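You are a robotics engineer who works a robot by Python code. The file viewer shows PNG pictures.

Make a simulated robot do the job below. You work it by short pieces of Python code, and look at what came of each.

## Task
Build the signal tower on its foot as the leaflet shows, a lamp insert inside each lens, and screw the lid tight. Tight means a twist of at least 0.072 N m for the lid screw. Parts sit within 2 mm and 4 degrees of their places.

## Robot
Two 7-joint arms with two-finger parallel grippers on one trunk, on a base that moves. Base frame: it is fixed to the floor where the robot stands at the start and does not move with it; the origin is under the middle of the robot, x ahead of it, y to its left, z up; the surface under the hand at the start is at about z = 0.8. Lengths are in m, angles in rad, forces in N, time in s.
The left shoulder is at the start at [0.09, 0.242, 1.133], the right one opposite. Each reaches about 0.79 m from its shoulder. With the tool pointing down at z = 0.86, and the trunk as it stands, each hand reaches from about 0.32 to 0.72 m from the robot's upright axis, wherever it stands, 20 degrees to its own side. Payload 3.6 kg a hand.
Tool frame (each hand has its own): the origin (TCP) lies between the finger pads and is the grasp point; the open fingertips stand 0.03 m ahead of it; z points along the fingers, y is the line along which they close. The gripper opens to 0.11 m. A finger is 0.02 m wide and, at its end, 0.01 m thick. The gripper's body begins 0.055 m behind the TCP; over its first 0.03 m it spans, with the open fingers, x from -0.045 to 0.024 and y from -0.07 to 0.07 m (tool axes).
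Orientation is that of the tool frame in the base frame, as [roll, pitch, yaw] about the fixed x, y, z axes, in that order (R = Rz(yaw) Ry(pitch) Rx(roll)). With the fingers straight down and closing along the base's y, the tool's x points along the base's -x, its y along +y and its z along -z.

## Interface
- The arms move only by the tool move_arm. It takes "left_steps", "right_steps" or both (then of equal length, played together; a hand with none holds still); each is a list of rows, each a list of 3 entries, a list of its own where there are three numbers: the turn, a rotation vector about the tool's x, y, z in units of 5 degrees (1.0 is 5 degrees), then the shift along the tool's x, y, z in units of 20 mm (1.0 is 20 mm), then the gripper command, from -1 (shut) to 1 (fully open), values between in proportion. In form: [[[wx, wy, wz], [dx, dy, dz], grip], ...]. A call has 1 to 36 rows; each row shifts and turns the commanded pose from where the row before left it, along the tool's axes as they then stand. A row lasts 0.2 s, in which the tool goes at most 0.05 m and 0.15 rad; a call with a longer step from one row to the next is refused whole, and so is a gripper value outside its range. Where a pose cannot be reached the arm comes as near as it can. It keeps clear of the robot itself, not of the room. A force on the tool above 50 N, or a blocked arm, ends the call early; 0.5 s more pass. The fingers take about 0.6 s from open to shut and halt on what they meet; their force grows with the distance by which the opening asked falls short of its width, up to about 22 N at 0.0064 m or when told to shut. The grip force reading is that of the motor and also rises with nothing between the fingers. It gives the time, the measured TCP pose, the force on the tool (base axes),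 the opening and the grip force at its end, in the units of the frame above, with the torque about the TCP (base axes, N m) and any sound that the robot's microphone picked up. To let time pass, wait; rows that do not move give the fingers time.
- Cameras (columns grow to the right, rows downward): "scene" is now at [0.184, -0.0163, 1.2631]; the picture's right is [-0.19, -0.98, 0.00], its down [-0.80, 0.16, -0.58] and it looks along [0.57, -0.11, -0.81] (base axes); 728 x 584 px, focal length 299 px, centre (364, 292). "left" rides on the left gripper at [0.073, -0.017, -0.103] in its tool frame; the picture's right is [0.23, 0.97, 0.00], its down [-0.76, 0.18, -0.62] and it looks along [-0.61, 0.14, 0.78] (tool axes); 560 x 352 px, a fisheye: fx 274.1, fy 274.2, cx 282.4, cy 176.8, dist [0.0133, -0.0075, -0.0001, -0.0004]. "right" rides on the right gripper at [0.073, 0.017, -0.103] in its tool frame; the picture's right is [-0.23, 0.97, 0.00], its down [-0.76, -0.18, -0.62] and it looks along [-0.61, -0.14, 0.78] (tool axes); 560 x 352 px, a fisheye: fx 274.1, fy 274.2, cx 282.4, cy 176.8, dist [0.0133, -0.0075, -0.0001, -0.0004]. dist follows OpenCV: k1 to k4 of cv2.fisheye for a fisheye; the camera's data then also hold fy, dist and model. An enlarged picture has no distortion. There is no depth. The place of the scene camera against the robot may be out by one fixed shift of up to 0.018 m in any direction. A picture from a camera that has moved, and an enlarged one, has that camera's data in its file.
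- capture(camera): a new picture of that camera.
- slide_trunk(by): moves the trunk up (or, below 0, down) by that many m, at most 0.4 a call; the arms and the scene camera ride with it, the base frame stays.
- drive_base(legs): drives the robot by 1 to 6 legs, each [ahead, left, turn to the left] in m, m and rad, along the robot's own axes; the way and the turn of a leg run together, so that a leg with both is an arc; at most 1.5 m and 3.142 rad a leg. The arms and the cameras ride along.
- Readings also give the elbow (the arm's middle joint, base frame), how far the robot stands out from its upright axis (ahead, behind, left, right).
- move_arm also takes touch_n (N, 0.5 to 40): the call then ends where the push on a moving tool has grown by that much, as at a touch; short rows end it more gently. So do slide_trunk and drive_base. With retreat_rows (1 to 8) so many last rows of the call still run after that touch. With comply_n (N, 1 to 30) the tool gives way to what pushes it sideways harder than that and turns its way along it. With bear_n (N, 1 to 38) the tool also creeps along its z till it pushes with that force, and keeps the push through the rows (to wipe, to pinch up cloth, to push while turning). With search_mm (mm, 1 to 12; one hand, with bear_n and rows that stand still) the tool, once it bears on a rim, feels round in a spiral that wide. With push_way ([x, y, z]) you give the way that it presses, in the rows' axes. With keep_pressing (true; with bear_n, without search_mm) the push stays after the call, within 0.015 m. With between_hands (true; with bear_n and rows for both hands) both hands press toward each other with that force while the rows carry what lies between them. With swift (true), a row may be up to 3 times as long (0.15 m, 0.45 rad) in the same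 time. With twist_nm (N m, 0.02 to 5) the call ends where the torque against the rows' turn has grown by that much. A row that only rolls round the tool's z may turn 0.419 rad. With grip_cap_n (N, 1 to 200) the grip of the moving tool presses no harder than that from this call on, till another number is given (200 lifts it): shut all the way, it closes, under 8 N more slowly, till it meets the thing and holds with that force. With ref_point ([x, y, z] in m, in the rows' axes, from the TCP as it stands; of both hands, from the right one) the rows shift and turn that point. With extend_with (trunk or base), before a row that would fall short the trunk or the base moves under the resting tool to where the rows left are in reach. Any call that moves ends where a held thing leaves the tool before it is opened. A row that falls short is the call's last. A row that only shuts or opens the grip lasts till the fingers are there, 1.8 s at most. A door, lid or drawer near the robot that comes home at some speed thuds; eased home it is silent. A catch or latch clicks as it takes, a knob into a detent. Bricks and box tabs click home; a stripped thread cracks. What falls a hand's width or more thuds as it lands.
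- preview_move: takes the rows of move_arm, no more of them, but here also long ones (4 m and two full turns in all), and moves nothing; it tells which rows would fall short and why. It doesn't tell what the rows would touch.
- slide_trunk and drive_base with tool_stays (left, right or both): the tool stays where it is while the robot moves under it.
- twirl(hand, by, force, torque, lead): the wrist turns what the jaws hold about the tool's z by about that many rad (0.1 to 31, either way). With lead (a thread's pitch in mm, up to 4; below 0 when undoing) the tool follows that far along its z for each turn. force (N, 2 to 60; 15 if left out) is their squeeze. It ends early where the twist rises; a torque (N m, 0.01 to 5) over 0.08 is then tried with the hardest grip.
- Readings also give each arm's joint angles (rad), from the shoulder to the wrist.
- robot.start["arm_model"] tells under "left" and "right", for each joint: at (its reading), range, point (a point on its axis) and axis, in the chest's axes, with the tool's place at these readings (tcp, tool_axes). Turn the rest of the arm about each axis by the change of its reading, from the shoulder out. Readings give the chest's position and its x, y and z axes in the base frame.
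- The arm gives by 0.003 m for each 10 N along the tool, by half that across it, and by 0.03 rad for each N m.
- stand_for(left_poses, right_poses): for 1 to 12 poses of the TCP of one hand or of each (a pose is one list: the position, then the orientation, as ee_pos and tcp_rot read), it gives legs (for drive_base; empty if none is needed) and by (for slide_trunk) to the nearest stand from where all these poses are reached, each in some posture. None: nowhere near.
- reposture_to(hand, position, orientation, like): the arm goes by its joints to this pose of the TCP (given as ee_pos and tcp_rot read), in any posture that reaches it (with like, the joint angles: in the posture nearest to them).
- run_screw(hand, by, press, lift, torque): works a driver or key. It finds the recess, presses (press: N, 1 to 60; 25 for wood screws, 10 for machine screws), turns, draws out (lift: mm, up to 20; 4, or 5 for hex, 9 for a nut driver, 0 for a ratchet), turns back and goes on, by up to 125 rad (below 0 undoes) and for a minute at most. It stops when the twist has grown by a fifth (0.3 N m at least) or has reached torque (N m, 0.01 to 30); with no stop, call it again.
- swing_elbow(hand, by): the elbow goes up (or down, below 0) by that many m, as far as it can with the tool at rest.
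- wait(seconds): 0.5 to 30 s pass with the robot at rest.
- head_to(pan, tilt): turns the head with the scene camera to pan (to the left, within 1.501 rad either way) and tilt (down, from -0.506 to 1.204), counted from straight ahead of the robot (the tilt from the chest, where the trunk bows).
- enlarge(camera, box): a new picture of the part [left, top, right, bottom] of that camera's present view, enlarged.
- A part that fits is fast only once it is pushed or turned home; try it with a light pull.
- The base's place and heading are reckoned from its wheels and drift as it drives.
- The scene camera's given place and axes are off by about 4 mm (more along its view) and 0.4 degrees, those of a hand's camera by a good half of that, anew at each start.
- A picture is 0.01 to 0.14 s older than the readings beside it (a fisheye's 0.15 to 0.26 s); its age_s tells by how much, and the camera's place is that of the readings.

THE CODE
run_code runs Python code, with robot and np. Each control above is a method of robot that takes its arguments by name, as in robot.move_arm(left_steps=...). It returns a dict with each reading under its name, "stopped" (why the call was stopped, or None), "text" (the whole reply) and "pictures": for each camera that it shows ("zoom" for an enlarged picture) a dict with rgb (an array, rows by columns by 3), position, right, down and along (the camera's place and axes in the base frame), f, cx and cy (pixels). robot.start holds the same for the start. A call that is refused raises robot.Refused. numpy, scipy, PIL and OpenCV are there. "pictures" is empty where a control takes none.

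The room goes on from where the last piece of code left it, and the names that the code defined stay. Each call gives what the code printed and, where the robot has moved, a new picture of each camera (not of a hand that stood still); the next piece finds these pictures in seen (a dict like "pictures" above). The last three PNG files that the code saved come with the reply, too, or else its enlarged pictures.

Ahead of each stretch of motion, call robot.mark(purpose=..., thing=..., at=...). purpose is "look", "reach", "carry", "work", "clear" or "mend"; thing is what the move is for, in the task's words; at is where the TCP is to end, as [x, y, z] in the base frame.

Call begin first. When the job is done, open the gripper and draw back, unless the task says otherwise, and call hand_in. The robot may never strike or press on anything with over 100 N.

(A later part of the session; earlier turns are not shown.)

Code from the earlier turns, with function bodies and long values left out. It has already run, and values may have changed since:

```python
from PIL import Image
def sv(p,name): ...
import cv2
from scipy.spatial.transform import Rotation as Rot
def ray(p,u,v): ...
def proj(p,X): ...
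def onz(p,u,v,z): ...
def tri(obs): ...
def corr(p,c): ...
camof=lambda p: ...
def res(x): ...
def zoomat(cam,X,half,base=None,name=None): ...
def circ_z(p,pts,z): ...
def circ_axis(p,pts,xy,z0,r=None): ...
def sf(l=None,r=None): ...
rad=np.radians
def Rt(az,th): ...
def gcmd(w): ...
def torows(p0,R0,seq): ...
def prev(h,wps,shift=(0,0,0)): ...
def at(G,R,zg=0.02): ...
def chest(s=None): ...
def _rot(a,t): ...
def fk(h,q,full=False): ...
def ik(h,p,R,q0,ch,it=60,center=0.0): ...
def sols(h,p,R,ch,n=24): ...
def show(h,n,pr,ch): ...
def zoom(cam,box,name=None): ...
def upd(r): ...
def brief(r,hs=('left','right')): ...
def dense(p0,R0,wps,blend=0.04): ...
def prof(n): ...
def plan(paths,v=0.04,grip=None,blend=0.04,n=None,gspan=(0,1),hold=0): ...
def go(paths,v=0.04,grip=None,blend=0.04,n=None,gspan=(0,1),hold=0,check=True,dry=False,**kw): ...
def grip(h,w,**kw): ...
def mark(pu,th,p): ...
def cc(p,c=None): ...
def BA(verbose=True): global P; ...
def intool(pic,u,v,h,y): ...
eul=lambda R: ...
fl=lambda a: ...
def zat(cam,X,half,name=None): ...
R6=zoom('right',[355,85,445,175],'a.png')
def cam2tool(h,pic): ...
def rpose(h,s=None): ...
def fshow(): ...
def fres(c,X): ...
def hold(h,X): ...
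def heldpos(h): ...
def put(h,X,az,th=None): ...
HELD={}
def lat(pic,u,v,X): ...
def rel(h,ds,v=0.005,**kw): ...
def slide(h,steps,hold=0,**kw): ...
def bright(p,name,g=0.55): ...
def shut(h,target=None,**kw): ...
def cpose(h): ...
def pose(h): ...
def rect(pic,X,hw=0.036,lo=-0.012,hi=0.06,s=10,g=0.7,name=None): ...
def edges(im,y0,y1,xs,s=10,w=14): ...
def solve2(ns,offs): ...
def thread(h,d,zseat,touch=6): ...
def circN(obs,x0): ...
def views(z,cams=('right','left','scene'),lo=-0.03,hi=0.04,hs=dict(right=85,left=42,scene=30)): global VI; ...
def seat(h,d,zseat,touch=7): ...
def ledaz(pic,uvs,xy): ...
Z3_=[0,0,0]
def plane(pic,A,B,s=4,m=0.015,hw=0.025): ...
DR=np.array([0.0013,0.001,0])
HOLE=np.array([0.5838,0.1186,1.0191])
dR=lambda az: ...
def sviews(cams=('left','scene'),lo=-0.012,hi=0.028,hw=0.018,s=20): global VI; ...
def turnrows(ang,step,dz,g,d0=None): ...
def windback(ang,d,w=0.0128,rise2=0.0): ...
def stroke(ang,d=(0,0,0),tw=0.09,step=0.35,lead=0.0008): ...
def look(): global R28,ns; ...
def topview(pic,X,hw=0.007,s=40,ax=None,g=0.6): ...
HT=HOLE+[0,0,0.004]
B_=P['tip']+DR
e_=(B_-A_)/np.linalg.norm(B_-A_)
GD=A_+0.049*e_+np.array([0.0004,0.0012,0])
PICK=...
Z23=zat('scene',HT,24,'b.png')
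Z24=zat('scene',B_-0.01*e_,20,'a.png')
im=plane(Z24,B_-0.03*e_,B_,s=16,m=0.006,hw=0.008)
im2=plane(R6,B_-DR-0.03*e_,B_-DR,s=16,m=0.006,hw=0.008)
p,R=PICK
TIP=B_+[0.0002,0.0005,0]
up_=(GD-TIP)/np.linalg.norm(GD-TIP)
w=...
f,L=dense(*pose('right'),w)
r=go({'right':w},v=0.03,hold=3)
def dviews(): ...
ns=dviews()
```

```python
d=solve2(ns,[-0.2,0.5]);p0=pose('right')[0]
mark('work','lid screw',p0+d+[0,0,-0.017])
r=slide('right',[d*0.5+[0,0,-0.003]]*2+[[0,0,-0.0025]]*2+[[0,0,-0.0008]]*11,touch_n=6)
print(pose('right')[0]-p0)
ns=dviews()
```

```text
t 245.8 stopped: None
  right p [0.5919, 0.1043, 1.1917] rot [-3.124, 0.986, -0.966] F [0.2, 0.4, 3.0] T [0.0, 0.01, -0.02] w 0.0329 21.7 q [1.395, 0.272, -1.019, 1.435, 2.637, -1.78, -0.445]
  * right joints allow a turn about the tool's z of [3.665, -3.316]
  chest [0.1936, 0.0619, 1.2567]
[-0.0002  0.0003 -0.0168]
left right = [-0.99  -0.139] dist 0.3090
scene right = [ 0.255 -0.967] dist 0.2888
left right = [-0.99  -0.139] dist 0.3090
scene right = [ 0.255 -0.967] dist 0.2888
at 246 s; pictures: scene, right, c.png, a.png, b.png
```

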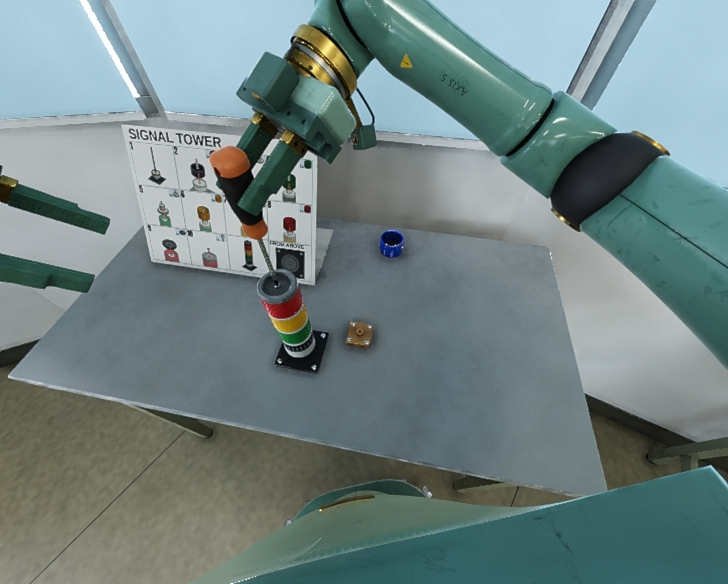

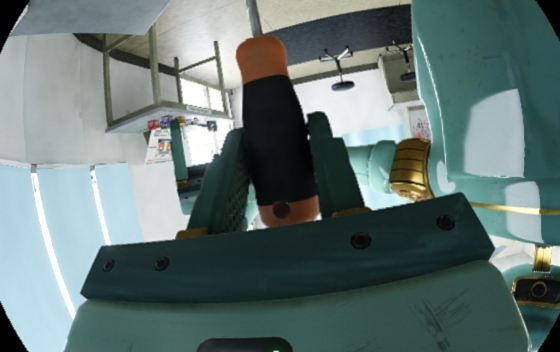

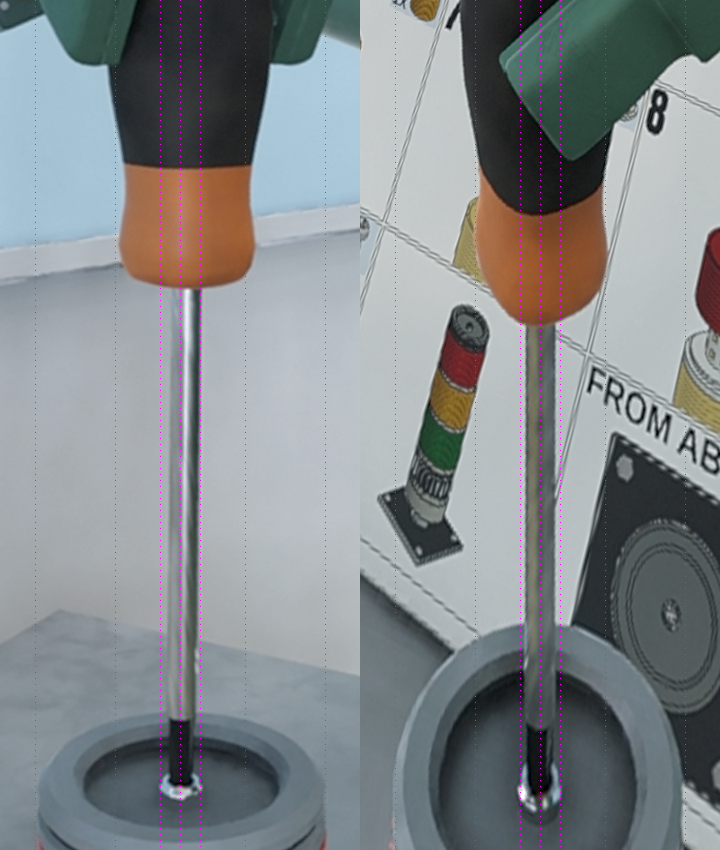

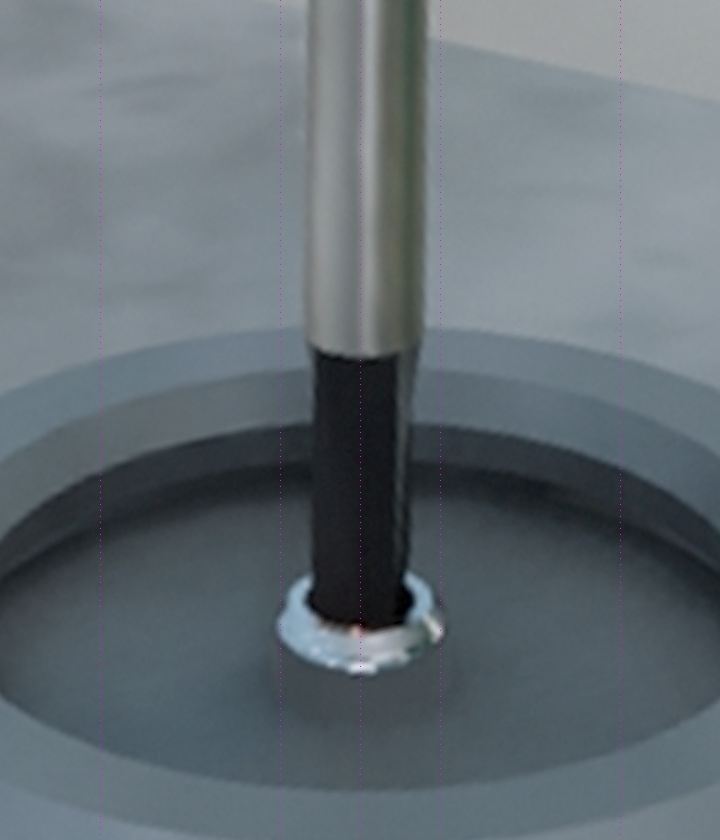

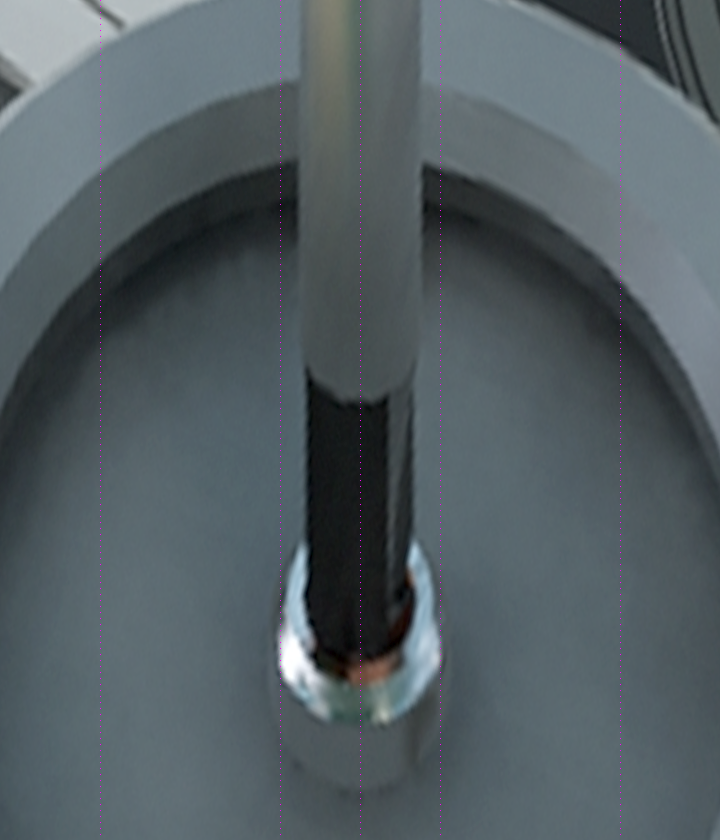

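```python
def screwT(r):
    p,R=pose('right');F=np.array(r.get('right_mean force',r['right_wrist_force']));arm=R@HELD['right'][0]
    return np.array(r['right_wrist_torque'])-np.cross(arm,F)
def drive(ang,tw,press=0.0,step=0.025):
    p,R=pose('right');dn=R.T@[0,0,-1.];n=int(np.ceil(ang/step));rows=[]
    if press:rows+=[[Z3_,fl(dn*press/2/0.02),-1.0]]*2
    rows+=[[fl(dn*ang/n/rad(5)),Z3_,-1.0]]*n
    r=upd(robot.move_arm(right_steps=rows,ref_point=fl(HELD['right'][0]),twist_nm=tw));brief(r,['right'])
    print('turned',Rot.from_matrix(pose('right')[1]@R.T).as_rotvec(),'T about tip',screwT(r),'tip',heldpos('right')-HT);return r
r=drive(0.85,0.13,press=0.002)
ns=dviews()
```

```text
t 249.9 stopped: stopped in row 15 (right hand): the torque grew by the amount asked; the commanded pose is now the measured one
  right p [0.5884, 0.1024, 1.1888] rot [-3.136, 0.993, -1.274] F [-0.8, 0.0, -1.4] T [-0.04, 0.05, 0.07] w 0.0327 21.0 q [1.333, 0.389, -0.993, 1.695, 2.334, -1.475, -0.244]
  * right joints allow a turn about the tool's z of [3.84, -3.491]
  * stopped in row 15 (right hand) the torque grew by the amount asked; the commanded pose is now the measured one
  chest [0.1941, 0.062, 1.2566]
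turned [ 0.0033  0.01   -0.2979] T about tip [-0.0151 -0.0807  0.0558] tip [ 0.0013  0.0023 -0.0041]
left right = [-0.99  -0.138] dist 0.3091
scene right = [ 0.255 -0.967] dist 0.2884
left right = [-0.99  -0.138] dist 0.3091
scene right = [ 0.255 -0.967] dist 0.2884
at 250 s; pictures: scene, right, c.png, a.png, b.png
```

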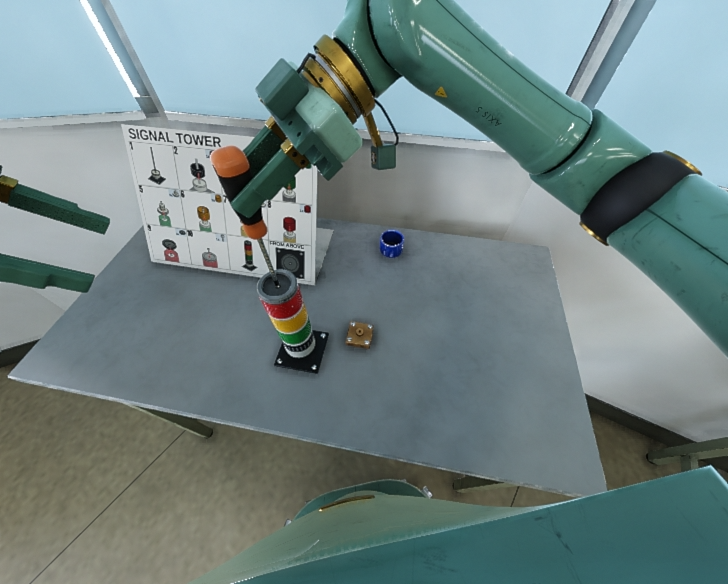

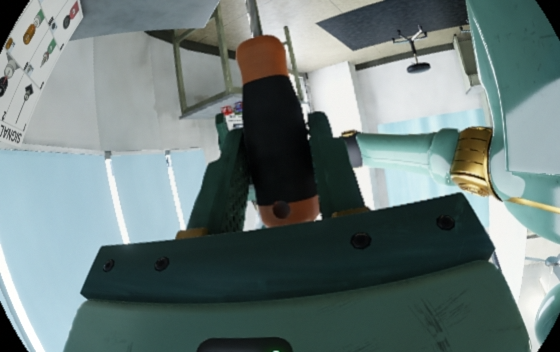

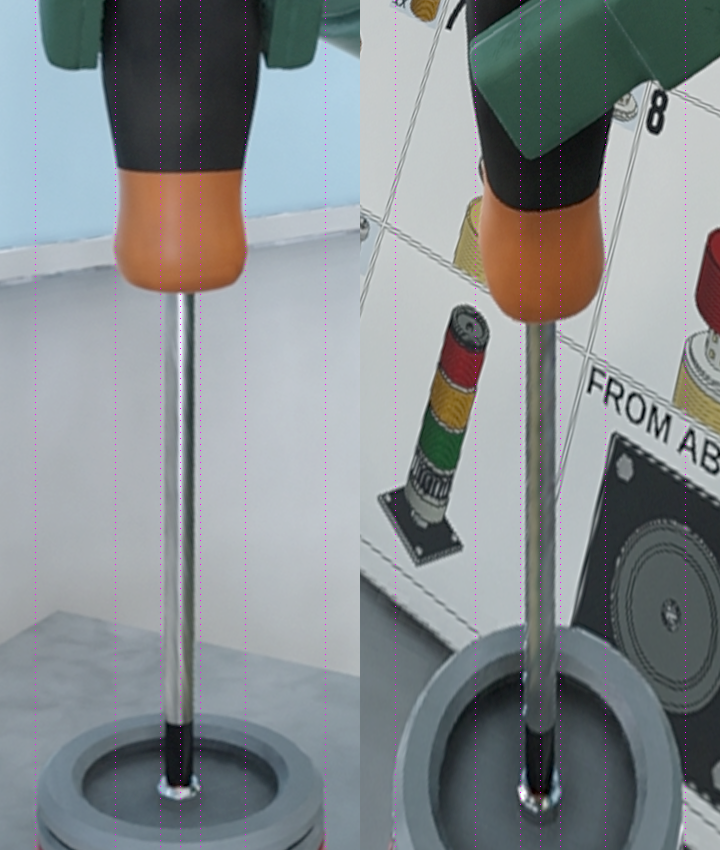

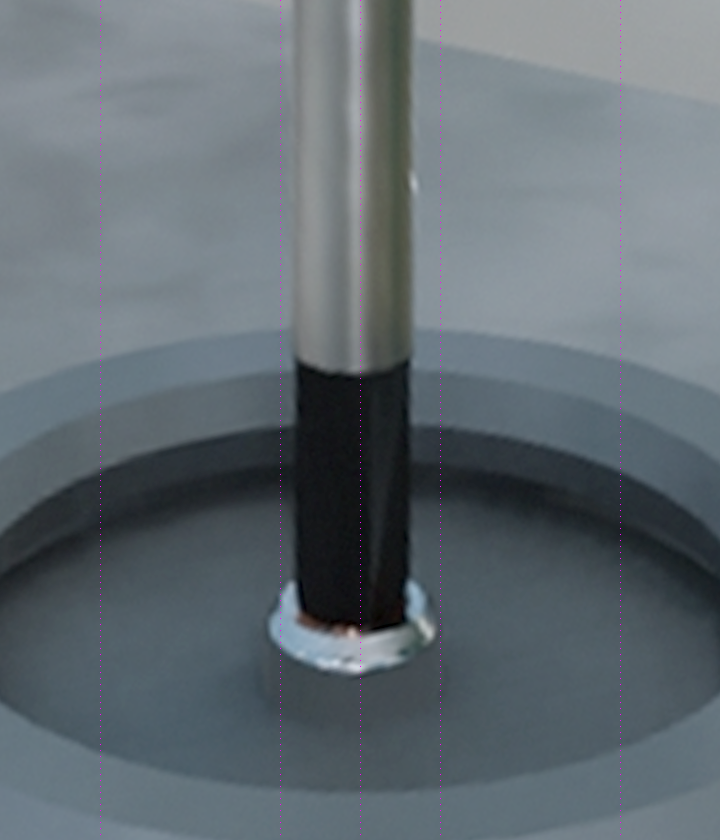

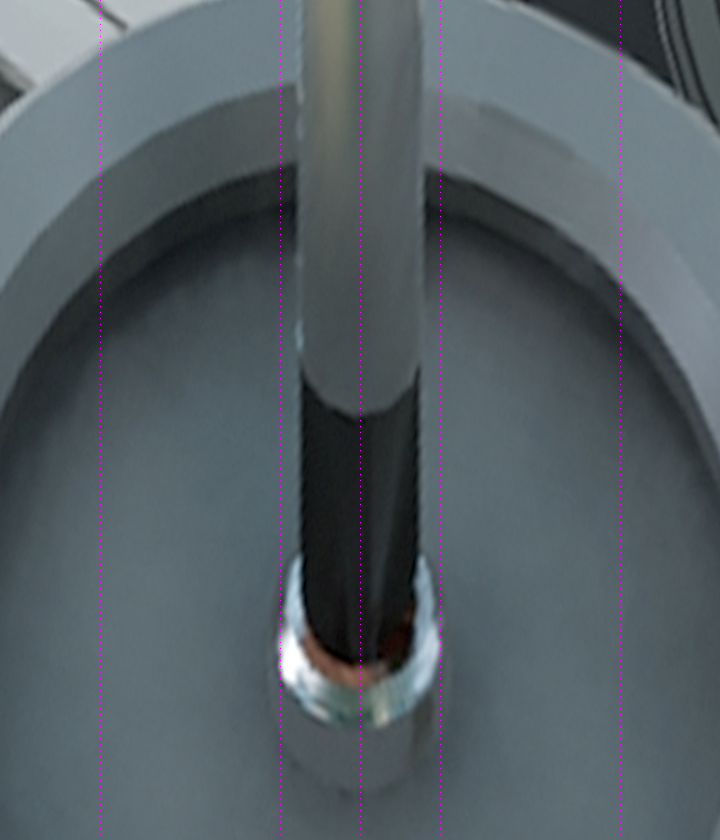

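```python
def tmean(n=4):
    T=[];F=[]
    for i in range(n):
        r=upd(robot.wait(seconds=0.5));T.append(screwT(r)[2]);F.append(r['right_mean force'])
    print('twist',np.round(T,3),'mean %.3f'%np.mean(T),'F',np.mean(F,0));return np.mean(T)
p,R=pose('right');dn=R.T@[0,0,-1.]
rows=[[Z3_,fl(dn*0.0011/0.02),-1.0]]*2+[[fl(dn*0.008/rad(5)),Z3_,-1.0]]*3+[[Z3_,Z3_,-1.0]]*2
r=upd(robot.move_arm(right_steps=rows,ref_point=fl(HELD['right'][0]),twist_nm=0.11));brief(r,['right']);print(screwT(r),Rot.from_matrix(pose('right')[1]@R.T).as_rotvec())
tmean(4)
```

```text
t 251.7 stopped: None
  right p [0.587, 0.1014, 1.1907] rot [-3.117, 0.995, -1.276] F [0.2, -0.1, 5.0] T [0.09, 0.04, 0.09] w 0.0327 22.1 q [1.323, 0.401, -0.99, 1.721, 2.306, -1.45, -0.234]
  * left_mean force [-0.46, -0.33, 0.09]
  * right_mean force [-0.01, 0.01, 4.79]
  * right joints allow a turn about the tool's z of [3.84, -3.491]
  chest [0.1936, 0.0619, 1.2567]
[-0.0012  0.0274  0.0898] [ 0.0051 -0.0096 -0.0179]
twist [0.07  0.075 0.071 0.046] mean 0.065 F [-0.2325 -0.07    4.9   ]
at 254 s; pictures: scene
```

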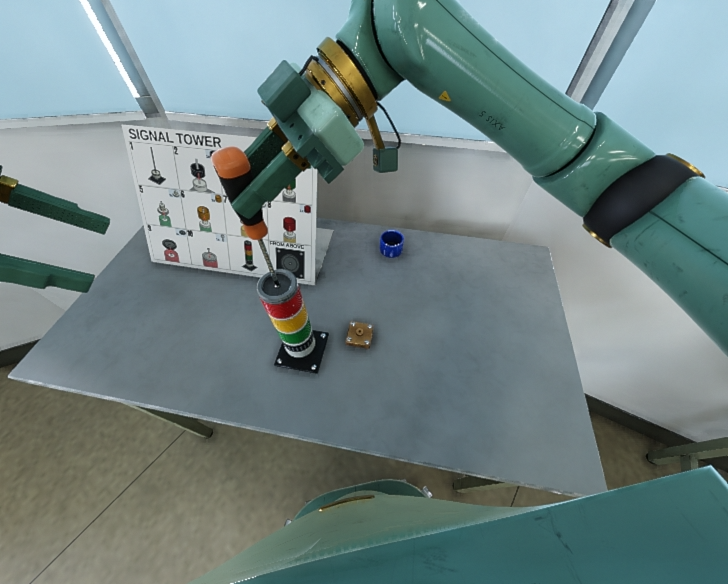

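```python
r=drive(0.30,0.11,press=0.0014,step=0.02)
ns=sviews(hw=0.018,s=20,lo=-0.008,hi=0.034)
```

```text
t 255.2 stopped: stopped in row 5 (right hand): the torque grew by the amount asked; the commanded pose is now the measured one
  right p [0.5878, 0.1015, 1.1901] rot [-3.134, 1.001, -1.324] F [-0.7, -0.2, 0.8] T [0.01, 0.04, 0.04] w 0.0327 21.6 q [1.318, 0.414, -0.988, 1.744, 2.272, -1.419, -0.204]
  * right joints allow a turn about the tool's z of [3.84, -3.491]
  * stopped in row 5 (right hand) the torque grew by the amount asked; the commanded pose is now the measured one
  chest [0.1939, 0.0618, 1.2566]
turned [ 0.0029  0.0097 -0.0342] T about tip [ 0.0286 -0.0822  0.0257] tip [ 0.0011  0.0019 -0.0041]
left right = [-0.99  -0.139] dist 0.3089
scene right = [ 0.255 -0.967] dist 0.2886
at 255 s; pictures: scene, a.png, b.png
```

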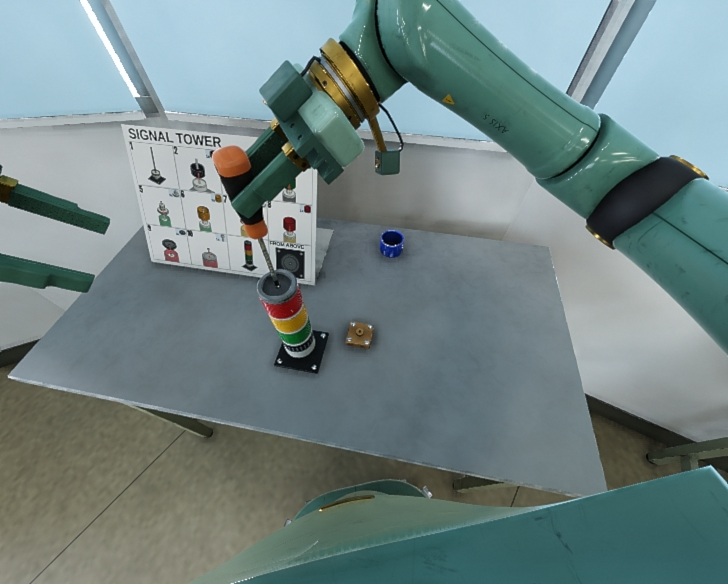

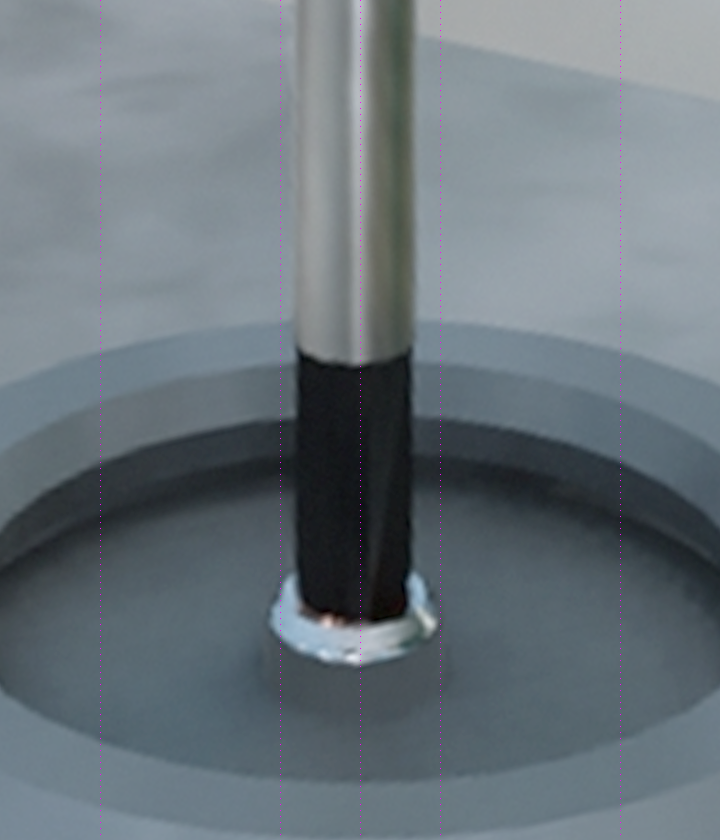

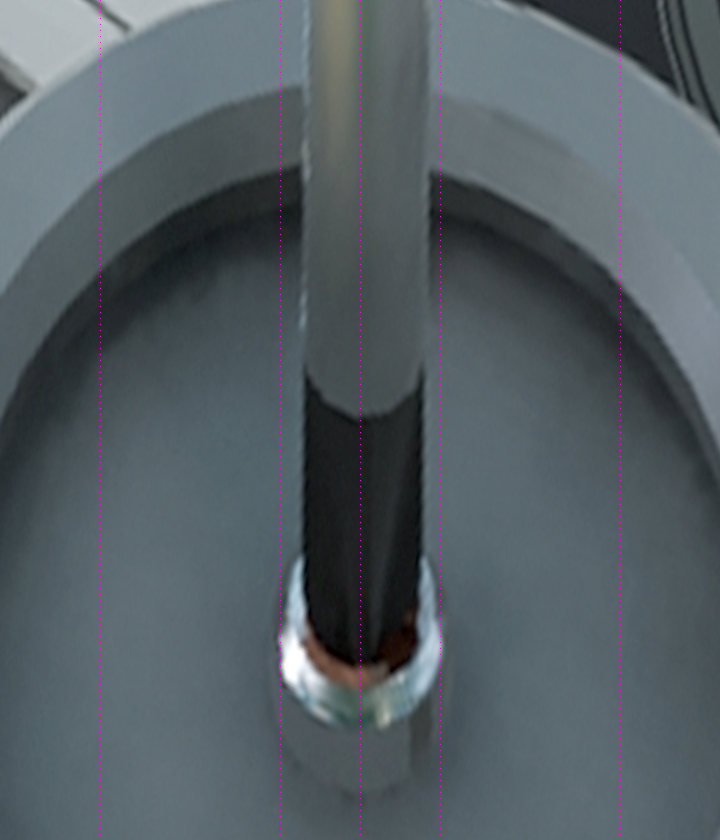

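```python
p,R=pose('right');dn=R.T@[0,0,-1.]
rows=[[Z3_,fl(dn*0.0017/0.02),-1.0]]*2+[[fl(dn*0.008/rad(5)),Z3_,-1.0]]*9+[[Z3_,Z3_,-1.0]]*2
r=upd(robot.move_arm(right_steps=rows,ref_point=fl(HELD['right'][0]),twist_nm=0.2));brief(r,['right']);print(screwT(r),Rot.from_matrix(pose('right')[1]@R.T).as_rotvec())
tmean(3)
ns=sviews(hw=0.018,s=20,lo=-0.008,hi=0.034)
```

```text
t 259.4 stopped: None
  right p [0.5873, 0.1015, 1.1901] rot [-3.138, 1.005, -1.4] F [-1.4, 0.0, 9.0] T [0.0, 0.13, 0.14] w 0.0327 22.0 q [1.311, 0.435, -0.993, 1.792, 2.196, -1.36, -0.138]
  * left_mean force [0.02, 0.52, 0.29]
  * right_mean force [-1.05, -0.89, 9.17]
  * right joints allow a turn about the tool's z of [3.84, -3.665]
  chest [0.1932, 0.0617, 1.2567]
[-0.032  -0.0721  0.1167] [ 0.0023  0.003  -0.0707]
twist [0.089 0.083 0.068] mean 0.080 F [-1.0467 -0.98    8.9067]
left right = [-0.99  -0.141] dist 0.3089
scene right = [ 0.255 -0.967] dist 0.2893
at 261 s; pictures: scene, right, a.png, b.png
```

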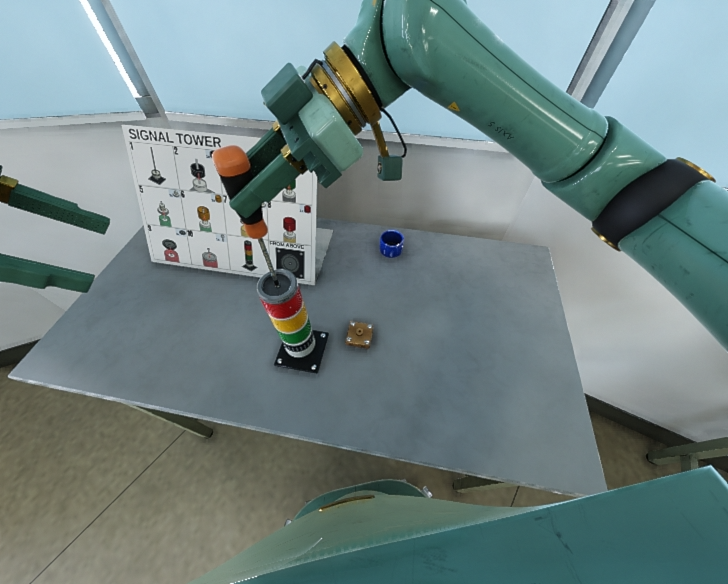

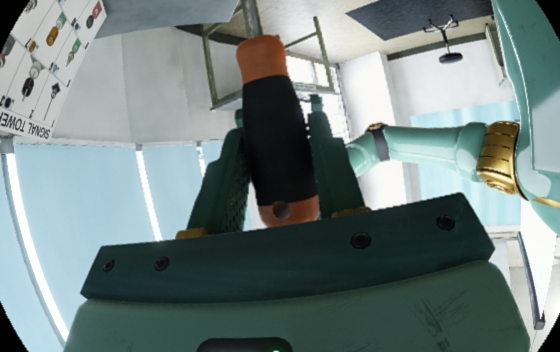

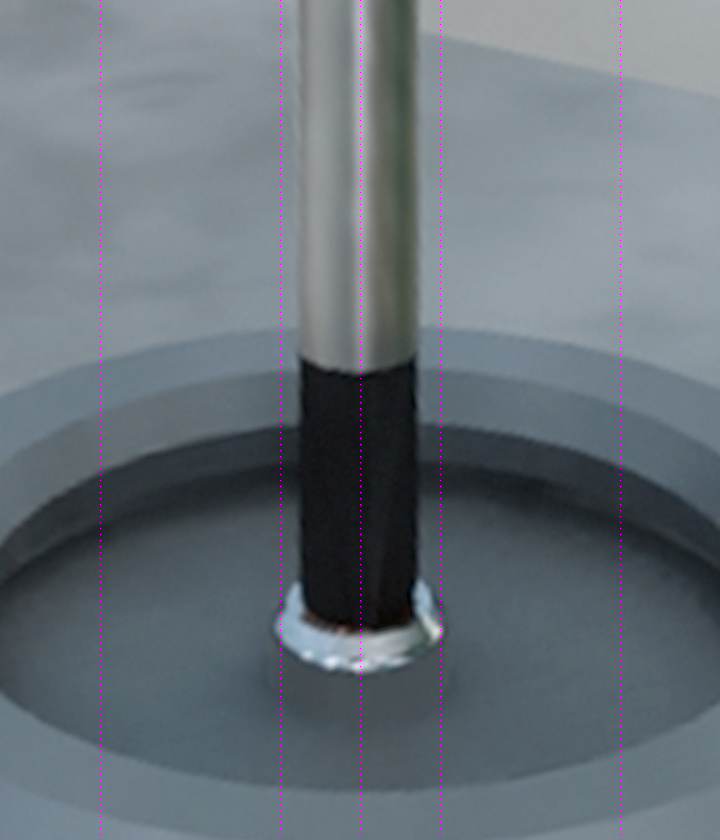

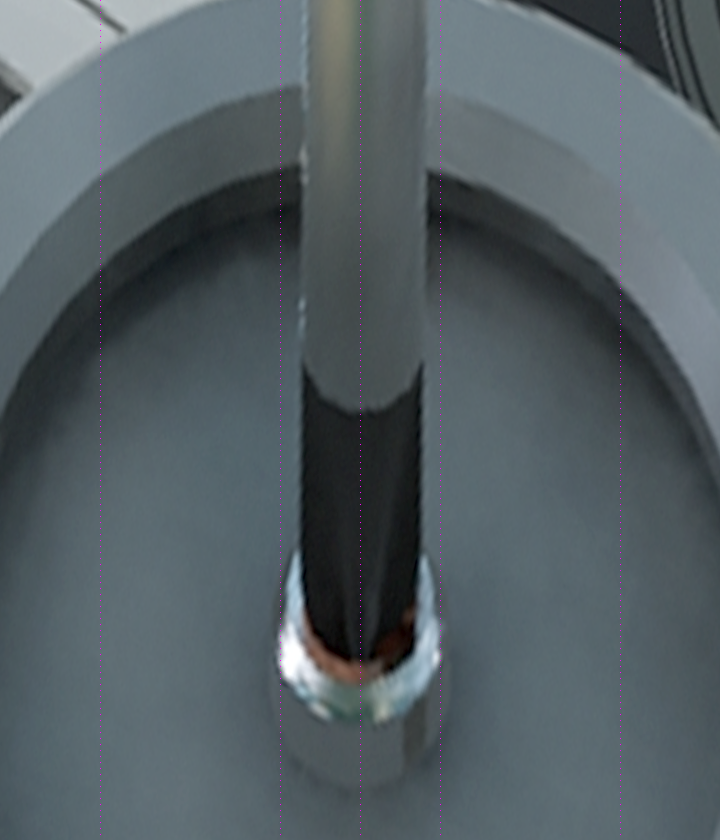

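```python
I0=VI['scene'][1].copy();H0=zoom('right',[240,150,320,230])
T=[];F=[]
for i in range(12):
    r=upd(robot.wait(seconds=0.5));T.append(r['right_wrist_torque']);F.append(r['right_mean force'])
T=np.array(T);F=np.array(F);arm=pose('right')[1]@HELD['right'][0];print(T[:,2],T.mean(0),F.mean(0),arm,T.mean(0)-np.cross(arm,F.mean(0)))
ns=sviews(hw=0.018,s=20,lo=-0.008,hi=0.034);H1=zoom('right',[240,150,320,230])
def st(im):
    c=im[520:820,240:480].astype(float);return np.clip((c-50)*3,0,255).astype(np.uint8)
sv(cv2.resize(np.hstack([st(I0),st(VI['scene'][1])]),None,fx=2,fy=2),'a.png');sv(np.hstack([H0['rgb'],H1['rgb']]),'b.png')
```

```text
[0.09 0.08 0.08 0.11 0.05 0.07 0.09 0.08 0.09 0.08 0.07 0.13] [0.0142 0.1358 0.085 ] [-0.5683 -0.8033  8.5992] [-0.0025  0.0202 -0.1706] [-0.0222  0.0177  0.0716]
left right = [-0.99  -0.141] dist 0.3090
scene right = [ 0.255 -0.967] dist 0.2893
at 267 s; pictures: scene, a.png, b.png
```

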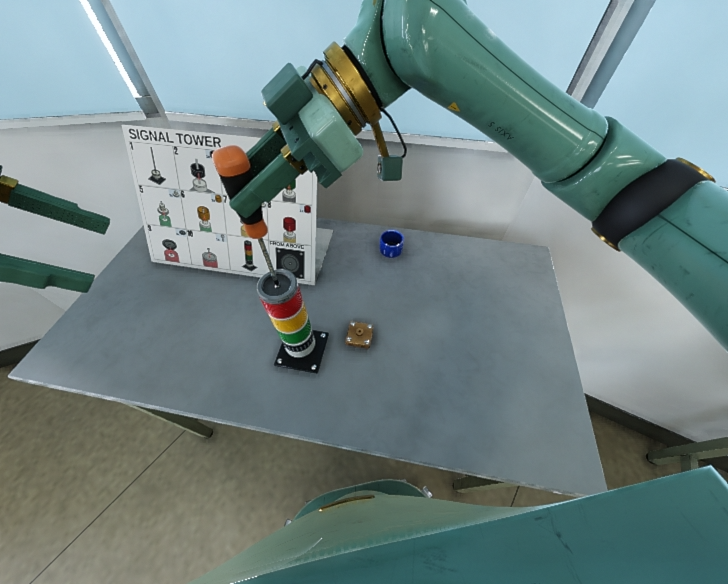

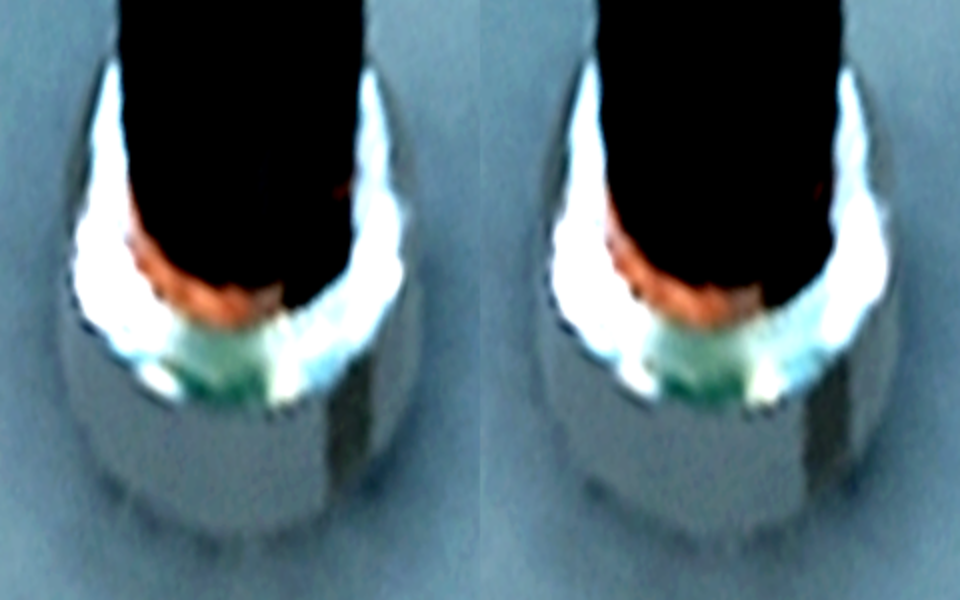

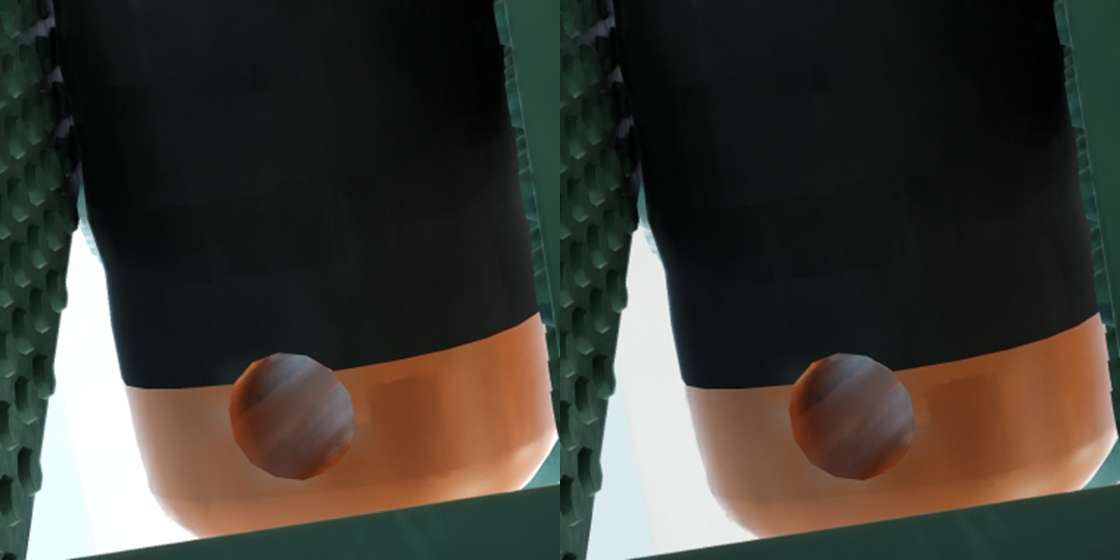

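```python
def more(ang,press=0.0,step=0.013,n=6,tw=0.2):
    p,R=pose('right');dn=R.T@[0,0,-1.];k=int(np.ceil(ang/step))
    rows=([[Z3_,fl(dn*press/0.02),-1.0]] if press else [])+[[fl(dn*ang/k/rad(5)),Z3_,-1.0]]*k+[[Z3_,Z3_,-1.0]]*2
    r=upd(robot.move_arm(right_steps=rows,ref_point=fl(HELD['right'][0]),twist_nm=tw));brief(r,['right']);print(screwT(r),Rot.from_matrix(pose('right')[1]@R.T).as_rotvec())
    if not r['stopped']:return tmean(n)
more(0.26,0.0006)
ns=dviews()
```

```text
t 275.8 stopped: None
  right p [0.5796, 0.1006, 1.1897] rot [-3.115, 1.013, -1.643] F [0.8, 0.6, 10.8] T [0.14, -0.13, 0.11] w 0.0327 22.2 q [1.306, 0.508, -1.03, 2.004, 1.84, -1.187, 0.209]
  * left_mean force [-0.07, -0.14, -0.11]
  * right_mean force [0.58, -0.31, 10.39]
  * right joints allow a turn about the tool's z of [3.84, -3.316]
  chest [0.1933, 0.0618, 1.2567]
[-0.0264  0.0207  0.1238] [ 0.0073 -0.012  -0.2601]
twist [0.126 0.146 0.134 0.145 0.121 0.117] mean 0.132 F [ 0.58   -0.2117 10.45  ]
left right = [-0.99  -0.141] dist 0.3090
scene right = [ 0.255 -0.967] dist 0.2893
left right = [-0.99  -0.141] dist 0.3090
scene right = [ 0.255 -0.967] dist 0.2893
at 279 s; pictures: scene, right, c.png, a.png, b.png
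```

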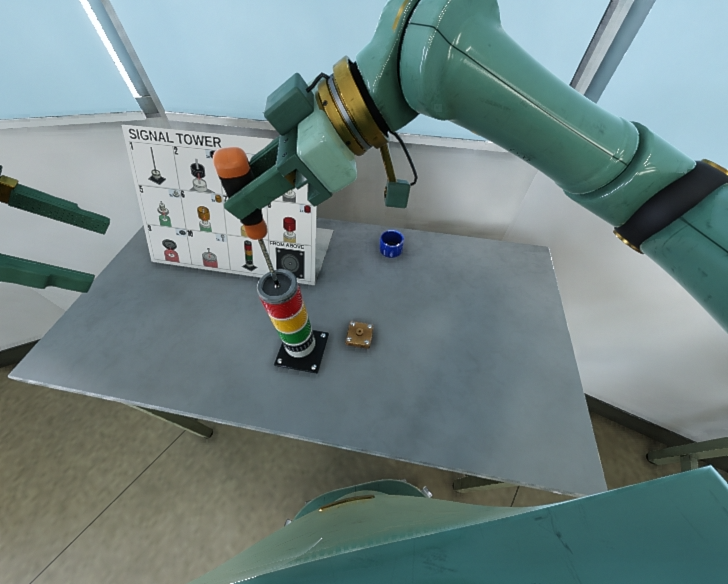

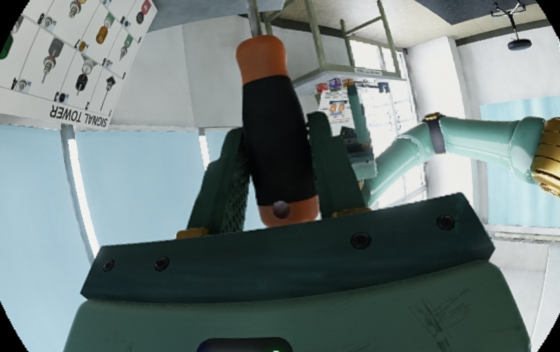

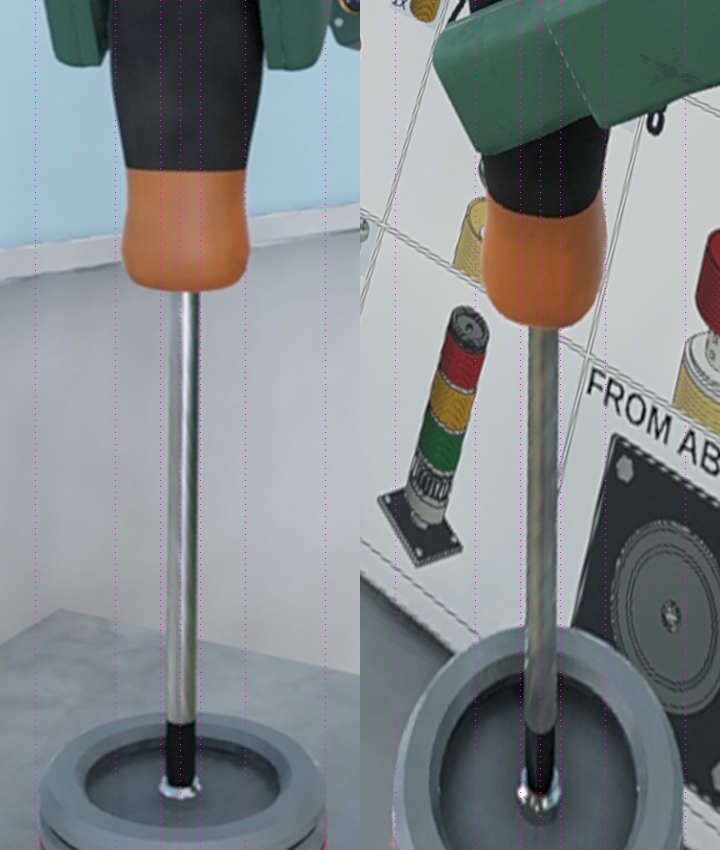

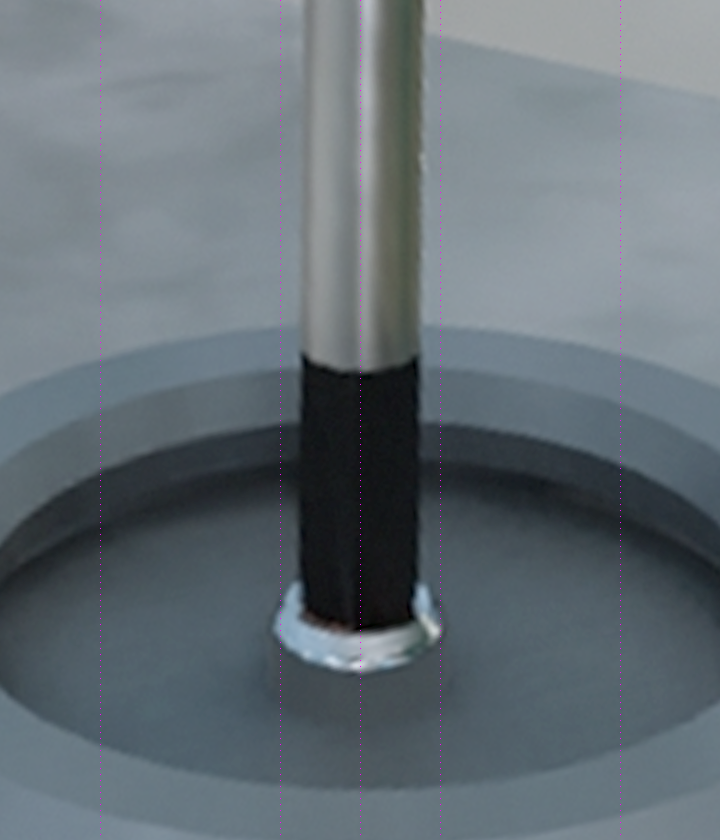

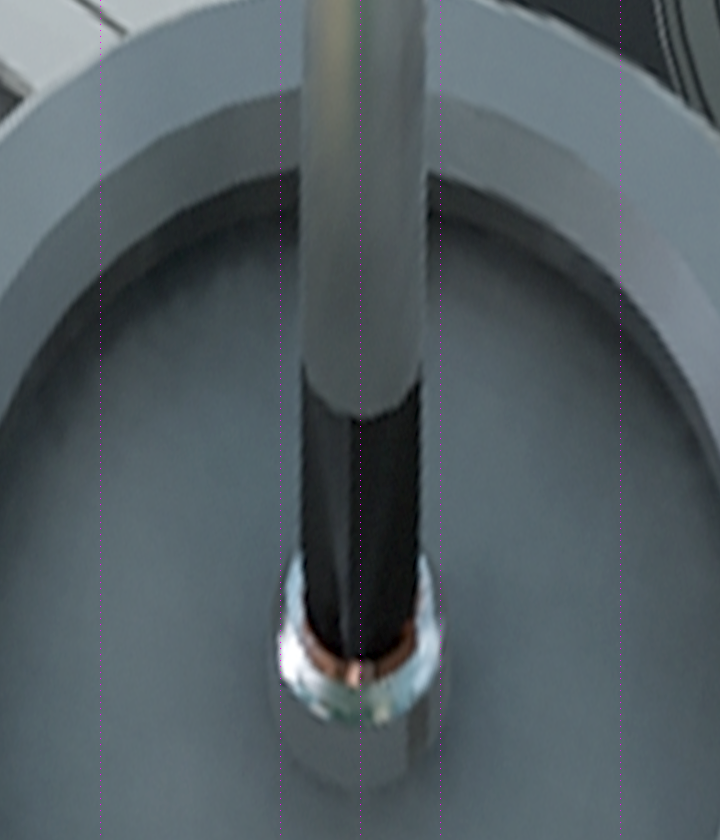

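```python
p,R=pose('right');dn=R.T@[0,0,-1.]
mark('clear','lid screw',p+[0,0,0.025])
rows=[[fl(-dn*0.012/rad(5)),fl(-dn*0.002/0.02),-1.0]]*2+[[Z3_,fl(-dn*s/0.02),-1.0] for s in(0.004,0.006,0.007,0.006)]
r=upd(robot.move_arm(right_steps=rows,ref_point=fl(HELD['right'][0])));brief(r,['right'])
z0=tmean(3)
Z25=zat('scene',HT,24,'b.png');sv(np.hstack([topview(Z23,HT),topview(Z25,HT)]),'c.png')
wb=[put('right',[0.595,0.06,1.056],90,57),put('right',[0.615,-0.03,1.04],102,57),at([0.625,-0.16,1.05],Rt(125,25)),(PICK[0]+[0,0,0.09],PICK[1]),(PICK[0]+[0,0,0.012],PICK[1])]
go({'right':wb},v=0.03,dry=True)
f,L=dense(*pose('right'),wb)
for s in np.linspace(0,L,16):pp,RR_=f(s);print(pp+RR_@HELD['right'][0])
```

```text
t 280.4 stopped: None
  right p [0.5816, 0.1019, 1.2134] rot [-3.122, 1.002, -1.622] F [0.8, 0.3, -1.6] T [-0.03, 0.01, 0.0] w 0.0327 22.1 q [1.374, 0.49, -1.019, 1.97, 1.925, -1.229, 0.211]
  * right joints allow a turn about the tool's z of [3.665, -3.316]
  chest [0.194, 0.062, 1.2566]
twist [-0.016  0.021  0.005] mean 0.003 F [-0.3433 -0.02   -0.62  ]
PREVIEW 29 every row is in reach
[0.5855 0.1215 1.0425]
[0.5938 0.069  1.0525]
[0.6042 0.0186 1.0486]
[ 0.6136 -0.0284  1.0338]
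[ 0.6277 -0.0851  1.0013]
[ 0.6422 -0.1373  0.9673]
[ 0.6585 -0.1876  0.9366]
[ 0.6768 -0.2282  0.9133]
[ 0.7008 -0.2469  0.9025]
[ 0.7232 -0.2597  0.8966]
[ 0.7438 -0.2688  0.8935]
[ 0.7617 -0.2745  0.8925]
[ 0.7766 -0.2767  0.8931]
[ 0.7879 -0.2755  0.8941]
[ 0.7922 -0.2737  0.8693]
[ 0.7921 -0.2739  0.8174]
at 282 s; pictures: scene, right, b.png, c.png
```

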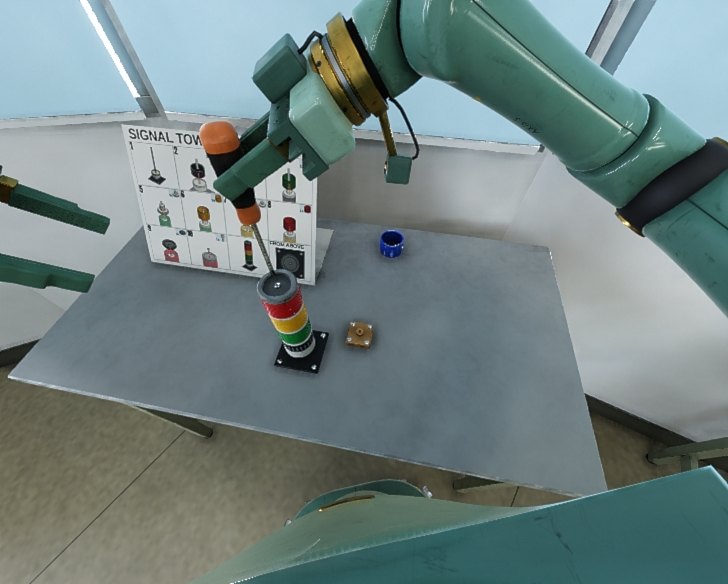

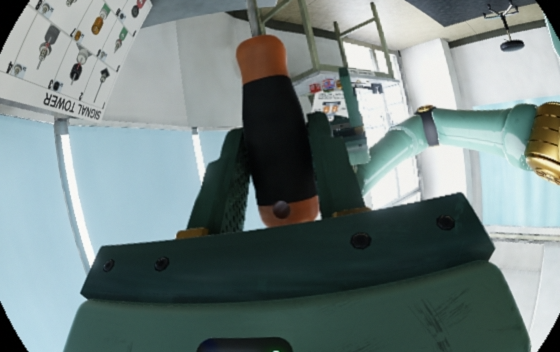

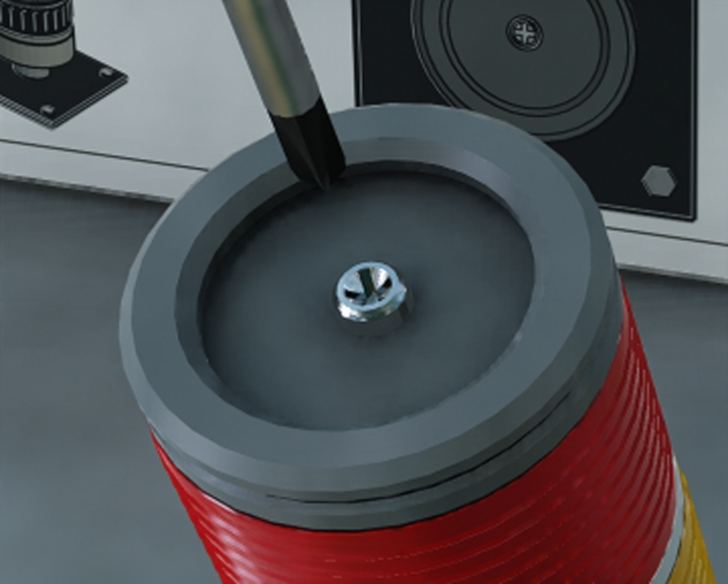

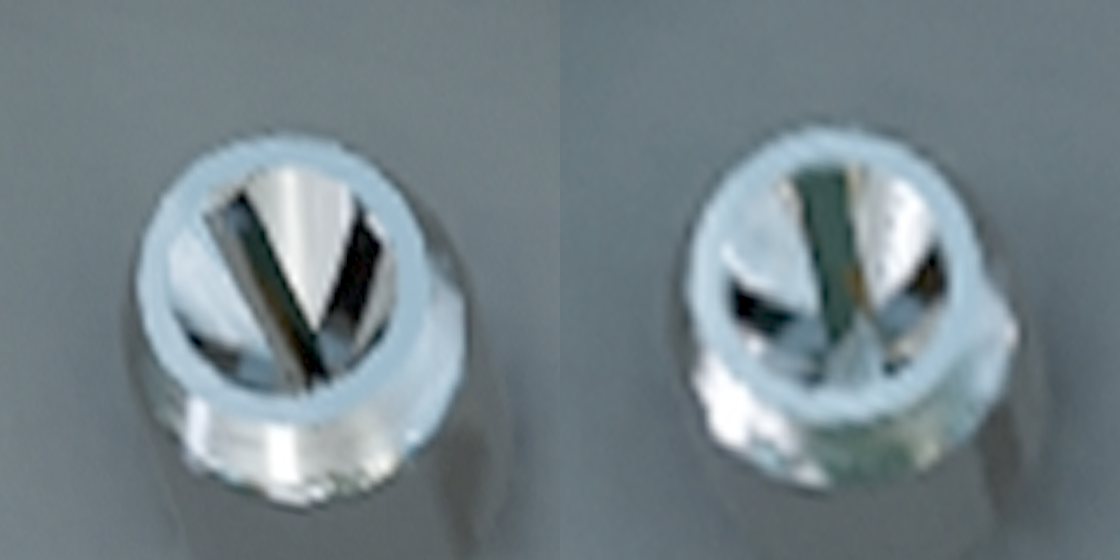

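```python
mark('carry','screwdriver',PICK[0])
r=go({'right':wb},v=0.03,hold=1);d=PICK[0]-pose('right')[0];print(d)
if not r['stopped']:
    r=slide('right',[[d[0]/2,d[1]/2,(d[2]+0.005)/2]]*2+[[0,0,-0.001]]*8,touch_n=3);print(pose('right')[0]-PICK[0])
_=zoom('scene',[420,170,560,300],'a.png')
```

```text
t 288.0 stopped: None
  right p [0.6289, -0.2291, 0.8425] rot [3.141, -0.524, -0.283] F [-0.3, -0.2, -0.6] T [0.03, 0.06, -0.01] w 0.0327 22.1 q [0.593, 0.855, -1.019, 1.854, 0.791, -1.464, -1.463]
  * right joints allow a turn about the tool's z of [4.014, -1.745]
  chest [0.1938, 0.0617, 1.2569]
[-0.0005  0.0012 -0.0116]
t 290.4 stopped: stopped in row 9 (right hand): the force on the tool changed by as much as was asked; the commanded pose now lies on the row's line, as far along as the tool got
  right p [0.6273, -0.2261, 0.8314] rot [3.141, -0.528, -0.282] F [-0.9, 0.3, -0.1] T [0.0, 0.02, -0.04] w 0.0327 21.9 q [0.579, 0.841, -1.03, 1.829, 0.75, -1.435, -1.461]
  * right joints allow a turn about the tool's z of [4.014, -1.745]
  * stopped in row 9 (right hand) the force on the tool changed by as much as was asked; the commanded pose now lies on the row's line, as far along as the tool got
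  chest [0.1938, 0.0618, 1.2569]
[-0.0012  0.0024 -0.0001]
at 290 s; pictures: scene, right, a.png
```

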